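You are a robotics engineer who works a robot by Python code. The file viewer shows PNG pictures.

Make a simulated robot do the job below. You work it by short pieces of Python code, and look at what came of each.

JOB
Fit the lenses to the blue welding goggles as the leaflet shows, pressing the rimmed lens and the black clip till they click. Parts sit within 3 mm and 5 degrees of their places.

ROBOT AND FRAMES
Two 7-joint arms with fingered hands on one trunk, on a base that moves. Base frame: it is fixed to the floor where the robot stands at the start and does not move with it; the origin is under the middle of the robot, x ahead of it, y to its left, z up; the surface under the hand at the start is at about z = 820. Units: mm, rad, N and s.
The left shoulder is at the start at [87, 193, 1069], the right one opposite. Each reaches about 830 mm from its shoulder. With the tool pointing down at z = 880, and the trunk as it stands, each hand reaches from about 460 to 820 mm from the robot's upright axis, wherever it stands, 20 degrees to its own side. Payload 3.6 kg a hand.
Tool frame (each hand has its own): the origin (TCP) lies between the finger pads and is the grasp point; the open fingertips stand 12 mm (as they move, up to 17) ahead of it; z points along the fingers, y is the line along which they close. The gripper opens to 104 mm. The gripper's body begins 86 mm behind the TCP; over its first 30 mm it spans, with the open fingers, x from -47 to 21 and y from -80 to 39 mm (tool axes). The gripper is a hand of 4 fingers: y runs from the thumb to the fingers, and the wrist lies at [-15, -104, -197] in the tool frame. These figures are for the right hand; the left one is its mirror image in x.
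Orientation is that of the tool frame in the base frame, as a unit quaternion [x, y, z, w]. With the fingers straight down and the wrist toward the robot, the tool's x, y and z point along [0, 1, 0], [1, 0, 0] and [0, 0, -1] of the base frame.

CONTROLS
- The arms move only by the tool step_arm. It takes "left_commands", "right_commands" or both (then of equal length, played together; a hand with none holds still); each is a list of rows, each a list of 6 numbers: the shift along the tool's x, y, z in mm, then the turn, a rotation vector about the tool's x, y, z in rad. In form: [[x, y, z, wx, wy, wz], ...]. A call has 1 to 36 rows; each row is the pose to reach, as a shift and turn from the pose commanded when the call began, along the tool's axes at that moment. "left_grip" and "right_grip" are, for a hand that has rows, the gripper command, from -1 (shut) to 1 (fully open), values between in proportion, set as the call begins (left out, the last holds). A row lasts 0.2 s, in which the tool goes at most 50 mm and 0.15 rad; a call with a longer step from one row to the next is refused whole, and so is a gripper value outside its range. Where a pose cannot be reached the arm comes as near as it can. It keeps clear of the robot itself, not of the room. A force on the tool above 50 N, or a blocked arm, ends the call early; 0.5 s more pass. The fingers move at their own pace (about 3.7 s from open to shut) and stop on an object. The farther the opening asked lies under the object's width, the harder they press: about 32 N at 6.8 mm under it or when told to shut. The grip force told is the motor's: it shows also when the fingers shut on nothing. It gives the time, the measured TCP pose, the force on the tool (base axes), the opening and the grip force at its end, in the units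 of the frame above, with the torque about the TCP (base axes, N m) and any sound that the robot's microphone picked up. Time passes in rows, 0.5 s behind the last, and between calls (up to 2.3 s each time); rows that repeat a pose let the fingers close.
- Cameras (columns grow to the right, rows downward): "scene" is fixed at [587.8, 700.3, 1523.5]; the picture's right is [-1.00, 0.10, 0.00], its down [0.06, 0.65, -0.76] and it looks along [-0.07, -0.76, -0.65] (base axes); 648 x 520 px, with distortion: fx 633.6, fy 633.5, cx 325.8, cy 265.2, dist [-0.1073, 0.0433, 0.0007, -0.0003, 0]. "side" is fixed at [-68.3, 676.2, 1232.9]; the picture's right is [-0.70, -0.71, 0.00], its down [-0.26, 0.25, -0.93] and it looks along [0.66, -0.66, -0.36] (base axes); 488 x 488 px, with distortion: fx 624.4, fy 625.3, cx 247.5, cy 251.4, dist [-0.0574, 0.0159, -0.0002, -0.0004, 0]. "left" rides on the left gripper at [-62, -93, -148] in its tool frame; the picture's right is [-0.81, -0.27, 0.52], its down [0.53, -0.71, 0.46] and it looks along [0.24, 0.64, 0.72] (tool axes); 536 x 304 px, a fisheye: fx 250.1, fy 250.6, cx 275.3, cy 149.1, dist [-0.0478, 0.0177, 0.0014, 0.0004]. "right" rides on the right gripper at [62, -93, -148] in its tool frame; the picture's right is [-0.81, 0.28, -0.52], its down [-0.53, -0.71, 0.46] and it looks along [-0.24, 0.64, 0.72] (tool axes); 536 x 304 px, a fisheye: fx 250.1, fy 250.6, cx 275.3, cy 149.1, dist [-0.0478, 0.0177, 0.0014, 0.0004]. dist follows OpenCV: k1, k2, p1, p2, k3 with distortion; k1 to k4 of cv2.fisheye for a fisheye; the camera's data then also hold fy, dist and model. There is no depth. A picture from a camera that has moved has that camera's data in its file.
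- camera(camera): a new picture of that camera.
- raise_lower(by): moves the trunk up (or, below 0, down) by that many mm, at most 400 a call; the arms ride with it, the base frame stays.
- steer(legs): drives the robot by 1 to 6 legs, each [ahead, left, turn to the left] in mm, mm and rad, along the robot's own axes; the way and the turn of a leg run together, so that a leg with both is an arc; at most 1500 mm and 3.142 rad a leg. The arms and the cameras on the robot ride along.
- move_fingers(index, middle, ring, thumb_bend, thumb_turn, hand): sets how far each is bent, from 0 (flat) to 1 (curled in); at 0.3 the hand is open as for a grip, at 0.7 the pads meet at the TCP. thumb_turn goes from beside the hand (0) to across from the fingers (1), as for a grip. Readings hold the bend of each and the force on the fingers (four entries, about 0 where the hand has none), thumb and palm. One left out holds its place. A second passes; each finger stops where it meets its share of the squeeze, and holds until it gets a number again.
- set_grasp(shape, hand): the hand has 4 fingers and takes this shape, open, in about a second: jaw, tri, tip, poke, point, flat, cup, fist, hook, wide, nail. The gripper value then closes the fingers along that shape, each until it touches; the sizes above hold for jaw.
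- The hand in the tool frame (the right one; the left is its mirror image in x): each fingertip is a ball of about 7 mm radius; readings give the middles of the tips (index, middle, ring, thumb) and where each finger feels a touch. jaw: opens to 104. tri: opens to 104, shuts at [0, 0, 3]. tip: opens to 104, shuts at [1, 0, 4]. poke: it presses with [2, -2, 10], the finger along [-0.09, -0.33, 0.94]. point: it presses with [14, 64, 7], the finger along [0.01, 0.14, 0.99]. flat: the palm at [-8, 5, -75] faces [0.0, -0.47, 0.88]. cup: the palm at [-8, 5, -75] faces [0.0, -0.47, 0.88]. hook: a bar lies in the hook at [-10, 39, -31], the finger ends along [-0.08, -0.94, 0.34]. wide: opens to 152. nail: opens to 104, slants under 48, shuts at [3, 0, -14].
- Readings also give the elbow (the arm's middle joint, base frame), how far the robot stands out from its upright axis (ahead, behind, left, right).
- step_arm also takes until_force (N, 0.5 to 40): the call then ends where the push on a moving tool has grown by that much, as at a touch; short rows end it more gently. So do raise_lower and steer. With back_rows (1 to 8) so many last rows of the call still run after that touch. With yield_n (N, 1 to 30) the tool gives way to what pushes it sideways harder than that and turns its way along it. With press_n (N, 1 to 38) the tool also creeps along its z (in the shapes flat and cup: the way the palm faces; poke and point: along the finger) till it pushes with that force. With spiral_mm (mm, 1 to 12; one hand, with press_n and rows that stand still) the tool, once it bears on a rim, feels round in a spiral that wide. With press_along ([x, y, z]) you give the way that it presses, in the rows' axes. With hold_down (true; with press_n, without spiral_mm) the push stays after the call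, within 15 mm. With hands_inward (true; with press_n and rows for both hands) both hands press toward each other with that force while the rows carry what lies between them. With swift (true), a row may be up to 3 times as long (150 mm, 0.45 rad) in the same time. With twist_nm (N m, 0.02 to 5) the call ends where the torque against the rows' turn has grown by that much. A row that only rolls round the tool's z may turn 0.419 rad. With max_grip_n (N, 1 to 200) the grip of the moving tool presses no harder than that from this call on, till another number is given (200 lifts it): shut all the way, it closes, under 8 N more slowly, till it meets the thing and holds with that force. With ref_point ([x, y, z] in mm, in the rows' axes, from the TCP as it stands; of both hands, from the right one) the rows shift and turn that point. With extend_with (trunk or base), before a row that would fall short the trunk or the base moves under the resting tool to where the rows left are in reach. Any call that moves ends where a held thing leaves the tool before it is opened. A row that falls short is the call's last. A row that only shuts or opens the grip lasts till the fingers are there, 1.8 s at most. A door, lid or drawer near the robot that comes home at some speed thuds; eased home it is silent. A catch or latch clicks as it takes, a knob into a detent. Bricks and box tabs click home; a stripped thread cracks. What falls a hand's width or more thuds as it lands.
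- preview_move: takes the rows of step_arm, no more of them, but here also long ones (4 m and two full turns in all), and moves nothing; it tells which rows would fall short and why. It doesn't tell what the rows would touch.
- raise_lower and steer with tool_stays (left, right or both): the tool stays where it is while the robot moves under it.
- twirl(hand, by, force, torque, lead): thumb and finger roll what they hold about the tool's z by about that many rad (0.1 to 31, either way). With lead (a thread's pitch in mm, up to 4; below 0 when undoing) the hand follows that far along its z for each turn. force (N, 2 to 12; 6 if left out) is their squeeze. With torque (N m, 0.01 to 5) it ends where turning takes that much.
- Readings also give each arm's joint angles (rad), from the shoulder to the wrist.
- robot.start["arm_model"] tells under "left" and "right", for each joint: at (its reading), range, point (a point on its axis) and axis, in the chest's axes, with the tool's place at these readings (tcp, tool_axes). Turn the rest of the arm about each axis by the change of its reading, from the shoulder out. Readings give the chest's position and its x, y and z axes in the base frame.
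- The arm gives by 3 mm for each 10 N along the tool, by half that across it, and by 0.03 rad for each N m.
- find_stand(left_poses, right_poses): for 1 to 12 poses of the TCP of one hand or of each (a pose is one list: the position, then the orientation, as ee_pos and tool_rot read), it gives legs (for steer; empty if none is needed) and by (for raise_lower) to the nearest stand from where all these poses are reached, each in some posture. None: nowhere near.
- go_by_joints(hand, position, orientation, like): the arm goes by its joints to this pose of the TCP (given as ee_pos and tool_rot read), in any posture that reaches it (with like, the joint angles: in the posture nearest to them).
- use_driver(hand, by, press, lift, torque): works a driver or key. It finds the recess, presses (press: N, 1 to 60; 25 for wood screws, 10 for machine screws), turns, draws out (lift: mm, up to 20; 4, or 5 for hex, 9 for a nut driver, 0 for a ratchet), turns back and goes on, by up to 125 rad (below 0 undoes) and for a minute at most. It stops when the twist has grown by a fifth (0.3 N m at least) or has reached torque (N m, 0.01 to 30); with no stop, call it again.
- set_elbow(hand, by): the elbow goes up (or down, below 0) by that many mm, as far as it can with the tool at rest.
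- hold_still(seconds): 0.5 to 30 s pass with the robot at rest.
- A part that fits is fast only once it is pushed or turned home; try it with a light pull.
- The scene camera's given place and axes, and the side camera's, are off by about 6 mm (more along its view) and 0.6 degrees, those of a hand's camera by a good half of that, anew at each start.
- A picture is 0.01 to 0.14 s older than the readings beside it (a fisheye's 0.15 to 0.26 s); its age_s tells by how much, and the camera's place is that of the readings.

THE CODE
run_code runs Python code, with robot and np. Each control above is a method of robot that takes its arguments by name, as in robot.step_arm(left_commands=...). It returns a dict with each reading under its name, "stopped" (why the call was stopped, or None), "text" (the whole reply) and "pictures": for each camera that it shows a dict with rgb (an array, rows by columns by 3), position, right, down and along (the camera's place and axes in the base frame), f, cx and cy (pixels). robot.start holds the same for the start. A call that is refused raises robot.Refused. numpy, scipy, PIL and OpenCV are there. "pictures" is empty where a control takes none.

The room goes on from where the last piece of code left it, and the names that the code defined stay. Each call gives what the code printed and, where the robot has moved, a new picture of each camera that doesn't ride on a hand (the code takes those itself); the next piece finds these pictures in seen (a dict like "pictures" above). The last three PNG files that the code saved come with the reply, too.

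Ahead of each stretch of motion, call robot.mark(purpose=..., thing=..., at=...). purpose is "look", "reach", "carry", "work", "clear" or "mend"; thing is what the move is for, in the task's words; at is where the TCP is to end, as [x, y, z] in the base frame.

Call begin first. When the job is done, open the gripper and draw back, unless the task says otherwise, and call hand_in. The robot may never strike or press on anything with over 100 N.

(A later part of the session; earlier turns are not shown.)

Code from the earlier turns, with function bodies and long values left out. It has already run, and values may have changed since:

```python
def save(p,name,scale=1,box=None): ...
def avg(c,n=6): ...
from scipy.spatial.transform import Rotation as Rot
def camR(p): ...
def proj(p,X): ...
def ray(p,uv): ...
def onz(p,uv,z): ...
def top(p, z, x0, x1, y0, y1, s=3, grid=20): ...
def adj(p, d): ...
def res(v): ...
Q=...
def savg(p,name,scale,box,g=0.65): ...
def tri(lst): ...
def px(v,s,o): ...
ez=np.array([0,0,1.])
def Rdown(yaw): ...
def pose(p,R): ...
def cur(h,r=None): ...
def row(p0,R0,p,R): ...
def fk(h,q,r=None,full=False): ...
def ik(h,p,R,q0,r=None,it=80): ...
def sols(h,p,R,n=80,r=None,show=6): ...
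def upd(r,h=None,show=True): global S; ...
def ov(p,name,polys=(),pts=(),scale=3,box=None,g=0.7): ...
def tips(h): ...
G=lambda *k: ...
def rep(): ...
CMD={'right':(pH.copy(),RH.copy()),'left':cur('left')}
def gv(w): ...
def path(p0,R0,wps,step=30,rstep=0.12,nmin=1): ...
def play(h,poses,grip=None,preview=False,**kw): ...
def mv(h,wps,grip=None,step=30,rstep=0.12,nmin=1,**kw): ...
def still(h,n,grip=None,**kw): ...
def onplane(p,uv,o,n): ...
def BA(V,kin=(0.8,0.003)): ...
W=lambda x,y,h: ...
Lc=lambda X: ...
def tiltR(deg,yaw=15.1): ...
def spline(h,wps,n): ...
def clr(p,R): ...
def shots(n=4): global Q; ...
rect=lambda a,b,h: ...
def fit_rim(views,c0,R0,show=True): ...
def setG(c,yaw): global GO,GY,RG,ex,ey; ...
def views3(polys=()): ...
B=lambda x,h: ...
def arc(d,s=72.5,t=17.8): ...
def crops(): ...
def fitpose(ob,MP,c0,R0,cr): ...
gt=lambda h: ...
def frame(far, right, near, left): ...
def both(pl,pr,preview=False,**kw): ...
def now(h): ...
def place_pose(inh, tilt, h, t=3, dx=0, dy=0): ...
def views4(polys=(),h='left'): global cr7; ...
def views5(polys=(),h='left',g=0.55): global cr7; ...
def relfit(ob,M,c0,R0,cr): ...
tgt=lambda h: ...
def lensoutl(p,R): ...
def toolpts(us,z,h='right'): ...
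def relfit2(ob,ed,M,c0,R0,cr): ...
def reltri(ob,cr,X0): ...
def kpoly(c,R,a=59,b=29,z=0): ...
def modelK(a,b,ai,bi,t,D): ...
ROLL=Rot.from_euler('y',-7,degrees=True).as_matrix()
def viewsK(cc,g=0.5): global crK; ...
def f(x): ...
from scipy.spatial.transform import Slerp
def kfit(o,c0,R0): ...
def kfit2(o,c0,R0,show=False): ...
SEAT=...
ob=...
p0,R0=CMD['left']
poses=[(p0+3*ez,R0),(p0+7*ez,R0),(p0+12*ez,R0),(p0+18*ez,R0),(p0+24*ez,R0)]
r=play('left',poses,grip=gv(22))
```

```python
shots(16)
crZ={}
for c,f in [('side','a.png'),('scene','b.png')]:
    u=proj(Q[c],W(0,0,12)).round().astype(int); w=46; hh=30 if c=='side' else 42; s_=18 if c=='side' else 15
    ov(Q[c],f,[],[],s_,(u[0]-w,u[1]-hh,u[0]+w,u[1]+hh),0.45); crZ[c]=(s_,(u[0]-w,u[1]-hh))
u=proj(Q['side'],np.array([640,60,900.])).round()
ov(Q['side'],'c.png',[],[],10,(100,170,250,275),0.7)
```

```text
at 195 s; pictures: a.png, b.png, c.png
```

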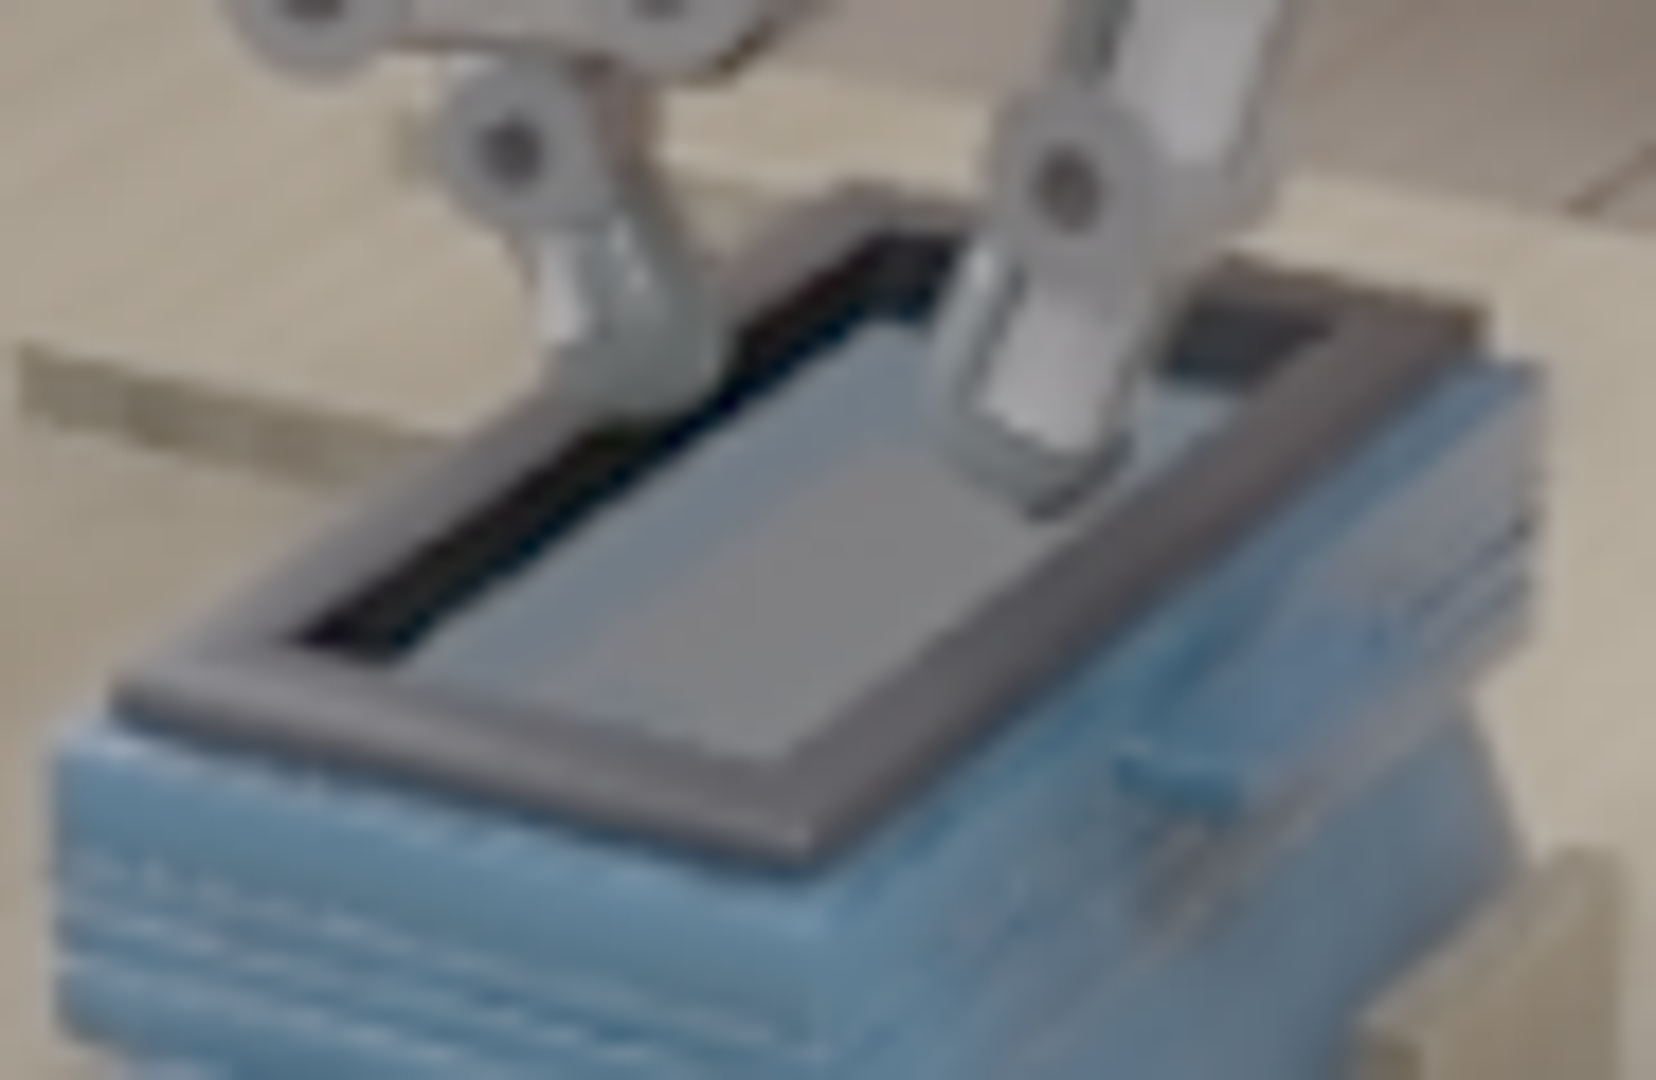

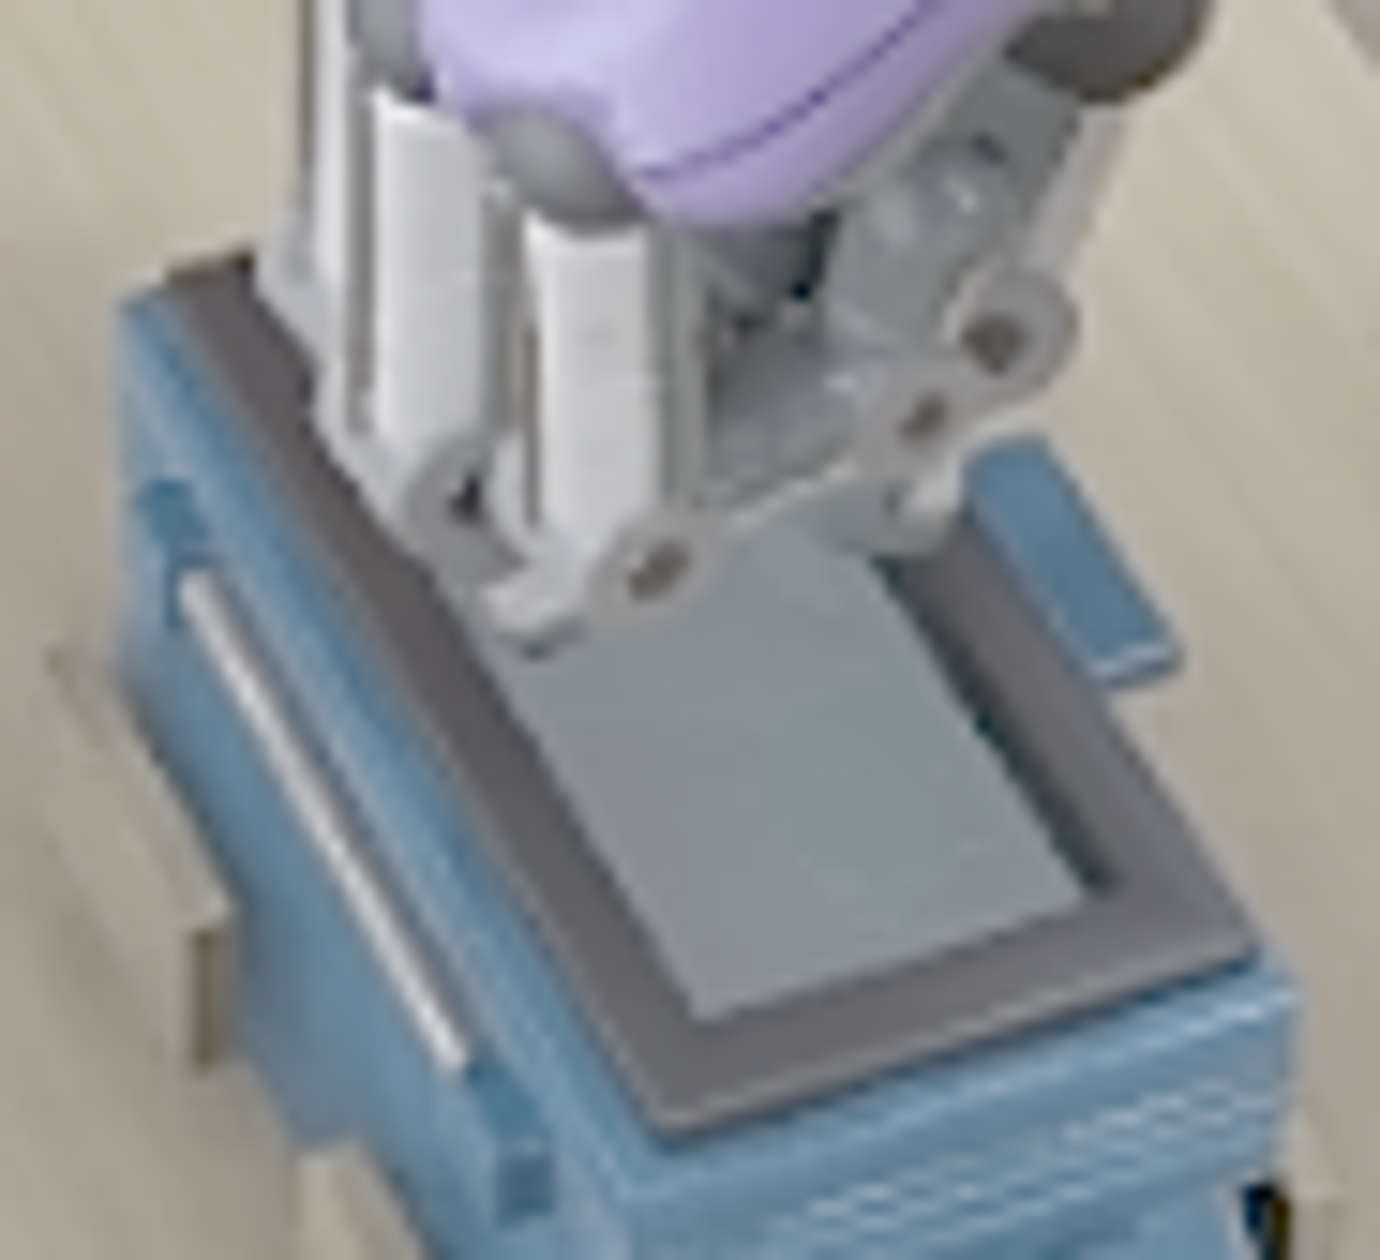

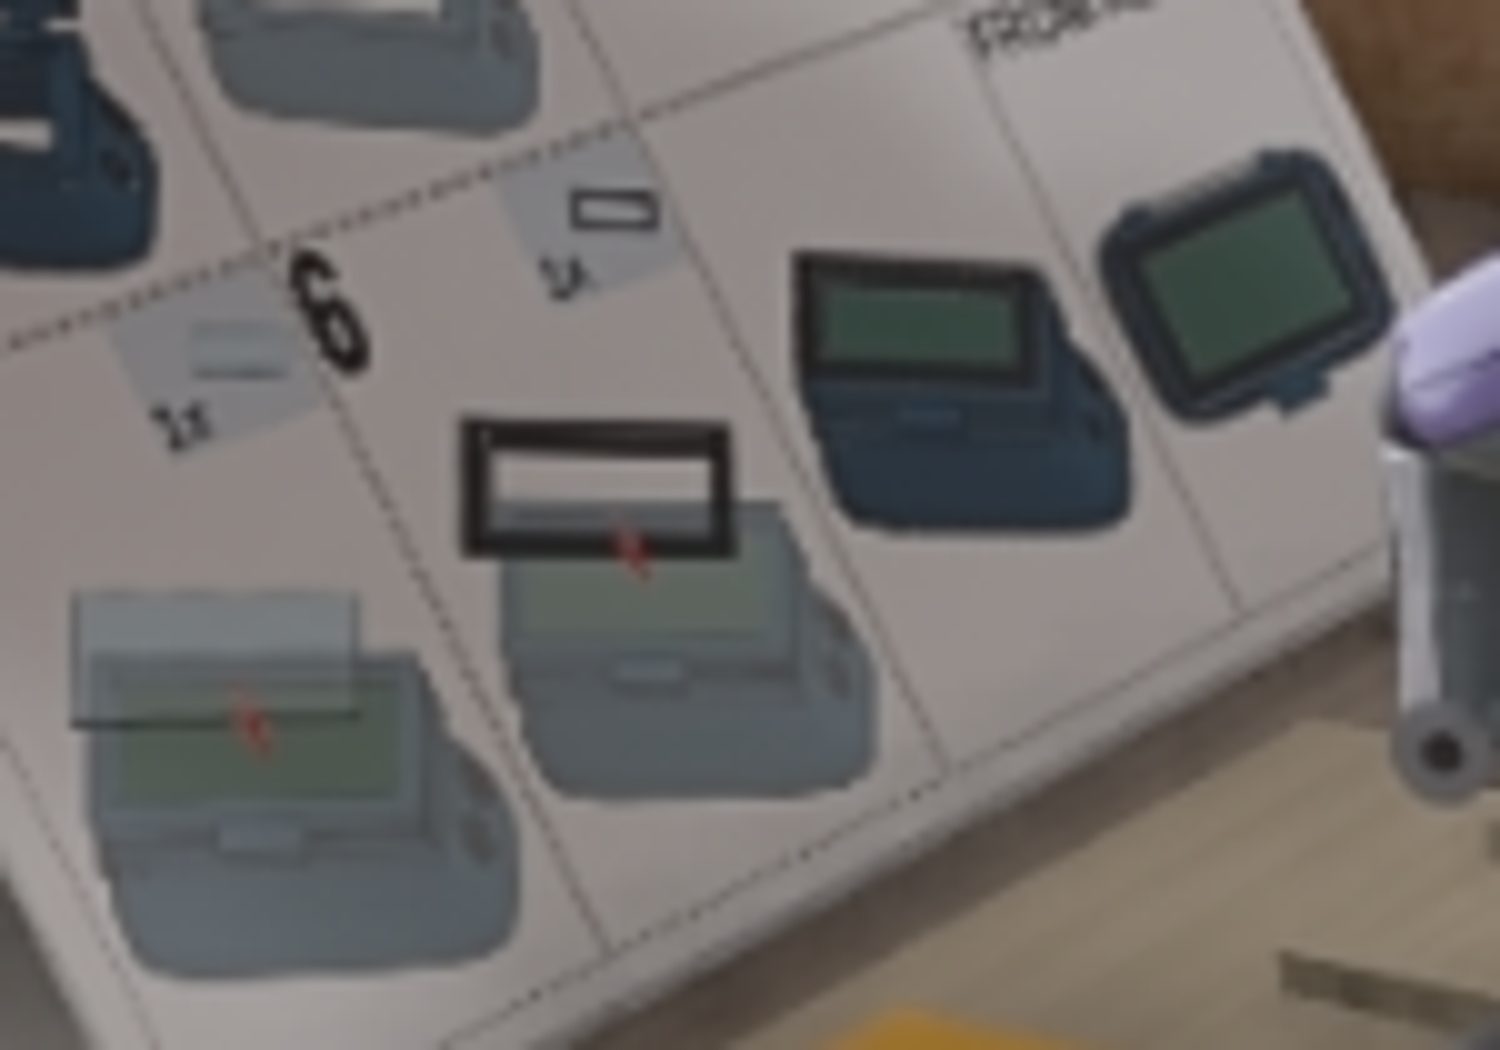

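```python
cr=dict(cr7); cr.update(crZ)
ob={'side':{'oFL':(48,742),'oNR':(1543,368),'oNL':(815,935),'K1':(108,690),'K1f':(110,722),'K4':(808,842),'K4f':(808,876),'K3':(1492,308),'K3f':(1490,340),'K2':(850,178)},
'scene':{'oFR':(110,305),'oFL':(628,1200),'oNL':(1297,985),'K1':(662,1125),'K1f':(666,1145),'K4':(1262,937),'K4f':(1261,958),'K2':(157,270)},
'left':{'oFR':(773,181),'oNR':(1012,582),'oNL':(162,1000),'K2':(750,196),'K3':(961,553),'K4':(152,968)},
'right':{'oFR':(925,607),'oNR':(651,868),'oNL':(111,410),'K2':(905,589),'K3':(652,816),'K4':(132,389)}}
print(reltri(ob,cr,[0,0,15]))
```

```text
rms 0.4352460411370973
{'K1': array([28.48, 59.33, 16.92]), 'K1f': array([28.15, 59.65, 14.52]), 'K2': array([ 29.38, -58.1 ,  17.29]), 'K3': array([-29.12, -58.19,  17.82]), 'K3f': array([ 385.11, -984.83, -399.23]), 'K4': array([-29.64,  58.25,  17.28]), 'K4f': array([-30.09,  59.22,  15.26])}
at 195 s; pictures: none, as the robot has not moved
```

```python
CMD['left']=cur('left')
p0,R0=CMD['left']
pE=np.array([450,250,1030.]); RE=Rdown(-15)
sl=Slerp([0,1],Rot.from_matrix([R0,RE]))
pl=spline('left',[(p0+[0,6,40],sl(0.1).as_matrix()),(pE,RE)],11)
pr=[CMD['right']]*len(pl)
print([w[0].round() for w in pl]); t=both(pl,pr,preview=True)
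if 'every row is in reach' in t:
    robot.mark(purpose='clear',thing='blue welding goggles',at=list(pE))
    print('ok')
```

```text
[array([474.,  88., 922.]), array([474.,  91., 939.]), array([474.,  96., 954.]), array([473., 105., 970.]), array([471., 118., 985.]), array([469., 137., 999.]), array([ 465.,  159., 1011.]), array([ 461.,  184., 1020.]), array([ 457.,  209., 1026.]), array([ 453.,  232., 1029.]), array([ 450.,  250., 1030.])]
every row is in reach
left fingertips at the last pose, as now bent (base frame): [[466.0, 247.0, 1026.0], [450.0, 261.0, 1078.0], [450.0, 277.0, 1086.0], [433.0, 256.0, 1027.0]]
right fingertips at the last pose, as now bent (base frame): [[477.0, -119.0, 1012.0], [445.0, -141.0, 1048.0], [447.0, -157.0, 1057.0], [412.0, -142.0, 1012.0]]
ok
at 195 s; pictures: scene, side
```

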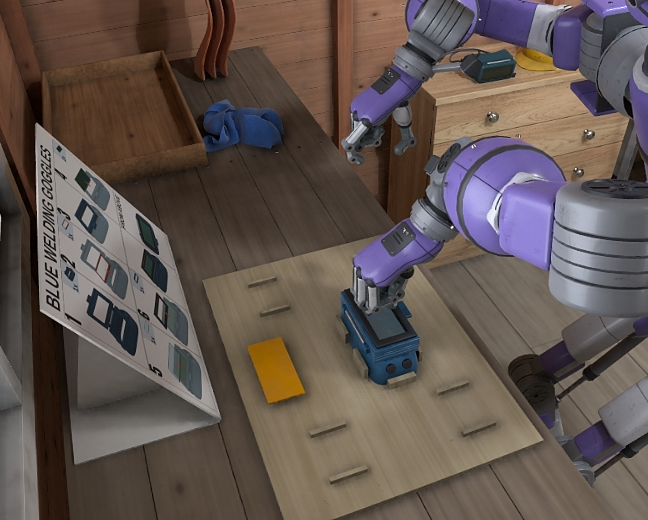

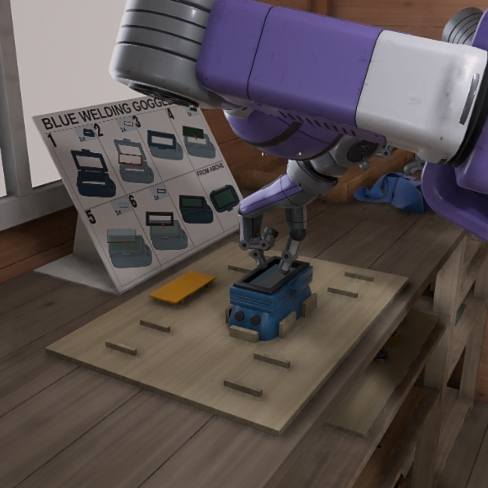

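```python
pE=np.array([420,280,1010.]); RE=Rdown(-20)
sl=Slerp([0,1],Rot.from_matrix([R0,RE]))
pl2=spline('left',[(p0+[0,6,40],sl(0.1).as_matrix()),(pE,RE)],12)
if 'every row is in reach' in both(pl2,[CMD['right']]*12,preview=True): pl=pl2
robot.mark(purpose='clear',thing='blue welding goggles',at=list(pl[-1][0]))
r=both(pl,[CMD['right']]*len(pl),left_grip=1,right_grip=1)
print([l for l in r['text'].splitlines() if 'heard' in l])
shots(10)
ims=[]
for c in ['scene','left','right']:
    u=proj(Q[c],W(0,0,0)).round().astype(int); w=60
    ov(Q[c],{'scene':'a.png','left':'b.png','right':'c.png'}[c],[],[],8,(u[0]-w,u[1]-w,u[0]+w,u[1]+w),0.55)
```

```text
every row is in reach
left fingertips at the last pose, as now bent (base frame): [[436.0, 275.0, 1006.0], [420.0, 291.0, 1058.0], [422.0, 307.0, 1066.0], [403.0, 287.0, 1007.0]]
right fingertips at the last pose, as now bent (base frame): [[477.0, -119.0, 1012.0], [445.0, -141.0, 1048.0], [447.0, -157.0, 1057.0], [412.0, -142.0, 1012.0]]
clock: 197.9
left_ee_pos: [421.4, 280.0, 1011.0]
left_tool_rot: [0.819, 0.574, 0.001, 0.001]
left_ft_force: [0.9, 0.0, -0.5]
left_wrist_torque: [0.0, -0.03, 0.0]
left_gripper_width: 97.2
left_grasp_force: 0.1
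left_shape: tip
left_bend: [0.3, 0.93, 0.95, 0.35, 0.97]
left_finger forces: [0.0, 0.0, 0.1, 0.1, 0.1, 0.0]
left_fingertips: [[0.0, 57.9, 2.5], [9.1, -2.6, -46.2], [25.4, -6.8, -55.0], [0.4, -59.3, 1.5]]
left_joint angles: [-0.347, 1.574, 1.108, 2.318, 1.466, -1.154, 0.449]
right_ee_pos: [443.9, -131.4, 1000.9]
right_tool_rot: [0.574, 0.819, 0.002, -0.001]
right_ft_force: [0.0, 0.4, -0.4]
right_wrist_torque: [-0.01, -0.01, -0.01]
right_gripper_width: 97.3
right_grasp_force: 0.0
right_shape: nail
right_bend: [0.31, 0.93, 0.95, 0.33, 0.97]
right_finger forces: [0.0, 0.1, 0.0, 0.0, 0.1, 0.1]
right_fingertips: [[-0.5, 57.0, 3.7], [-9.0, -1.9, -47.1], [-24.6, -7.1, -57.3], [-0.1, -58.5, 1.5]]
right_joint angles: [1.929, 1.03, -1.178, 2.365, 1.162, -1.431, 0.96]
left joints allow a turn about the tool's z of: [3.491, -2.443]
right joints allow a turn about the tool's z of: [2.443, -3.84]
chest position: [57.2, 0.2, 1155.2]
None
[]
at 200 s; pictures: scene, side, a.png, b.png, c.png
```

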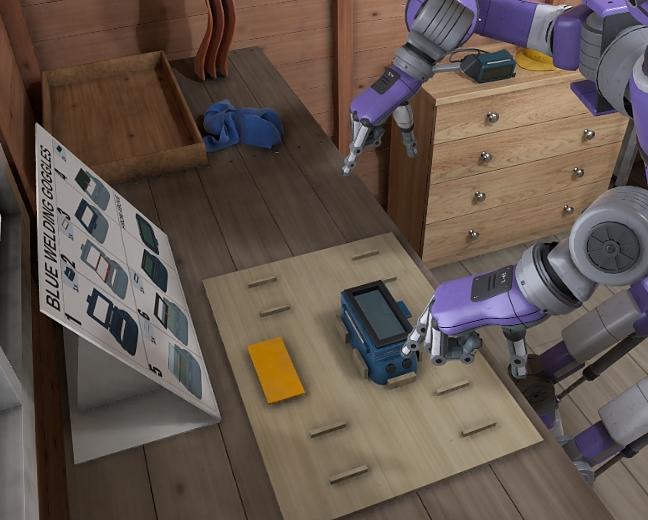

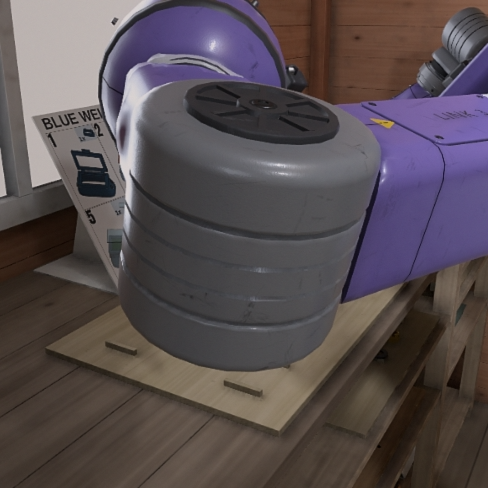

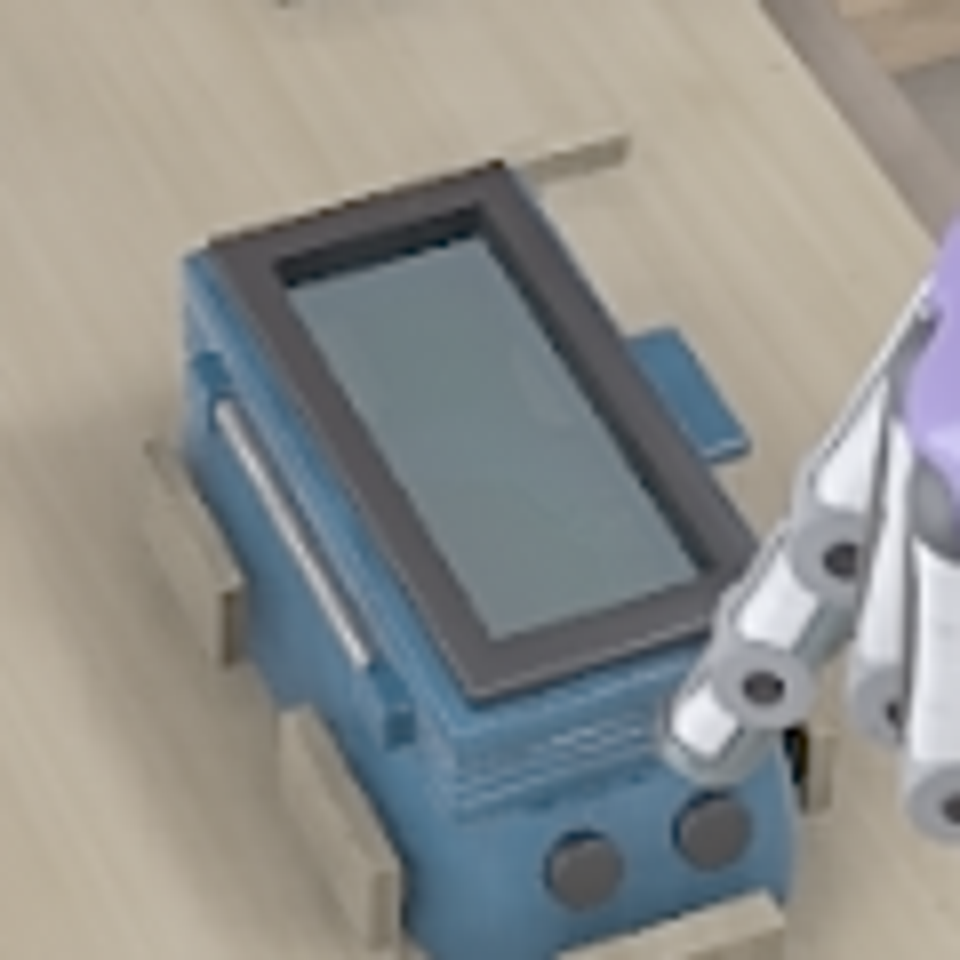

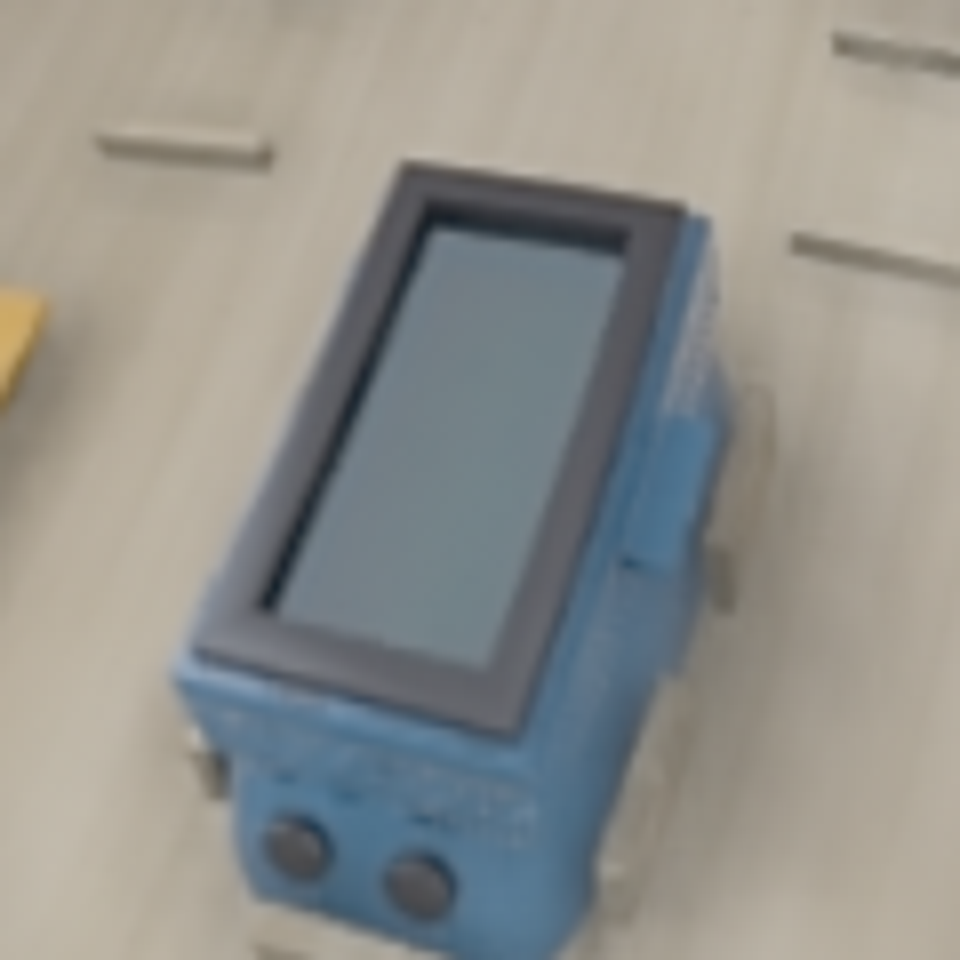

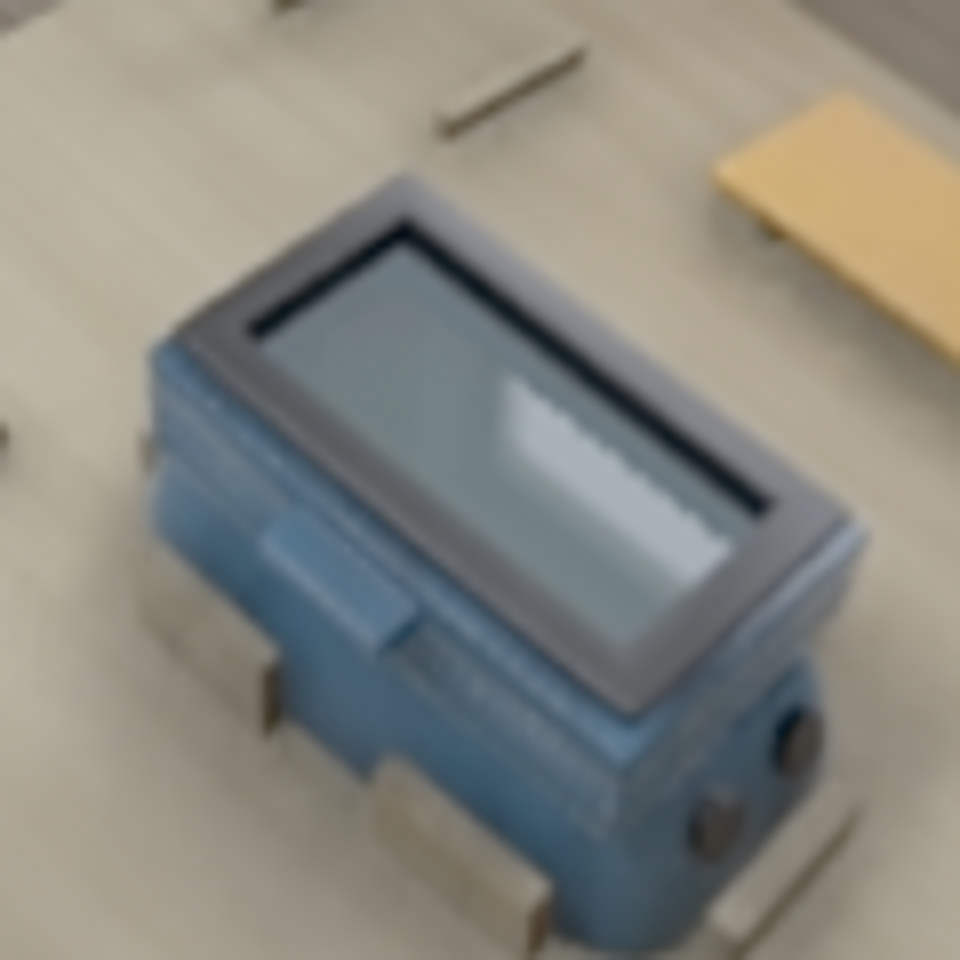

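Request:
hand_in()

```text
Handed in.
```

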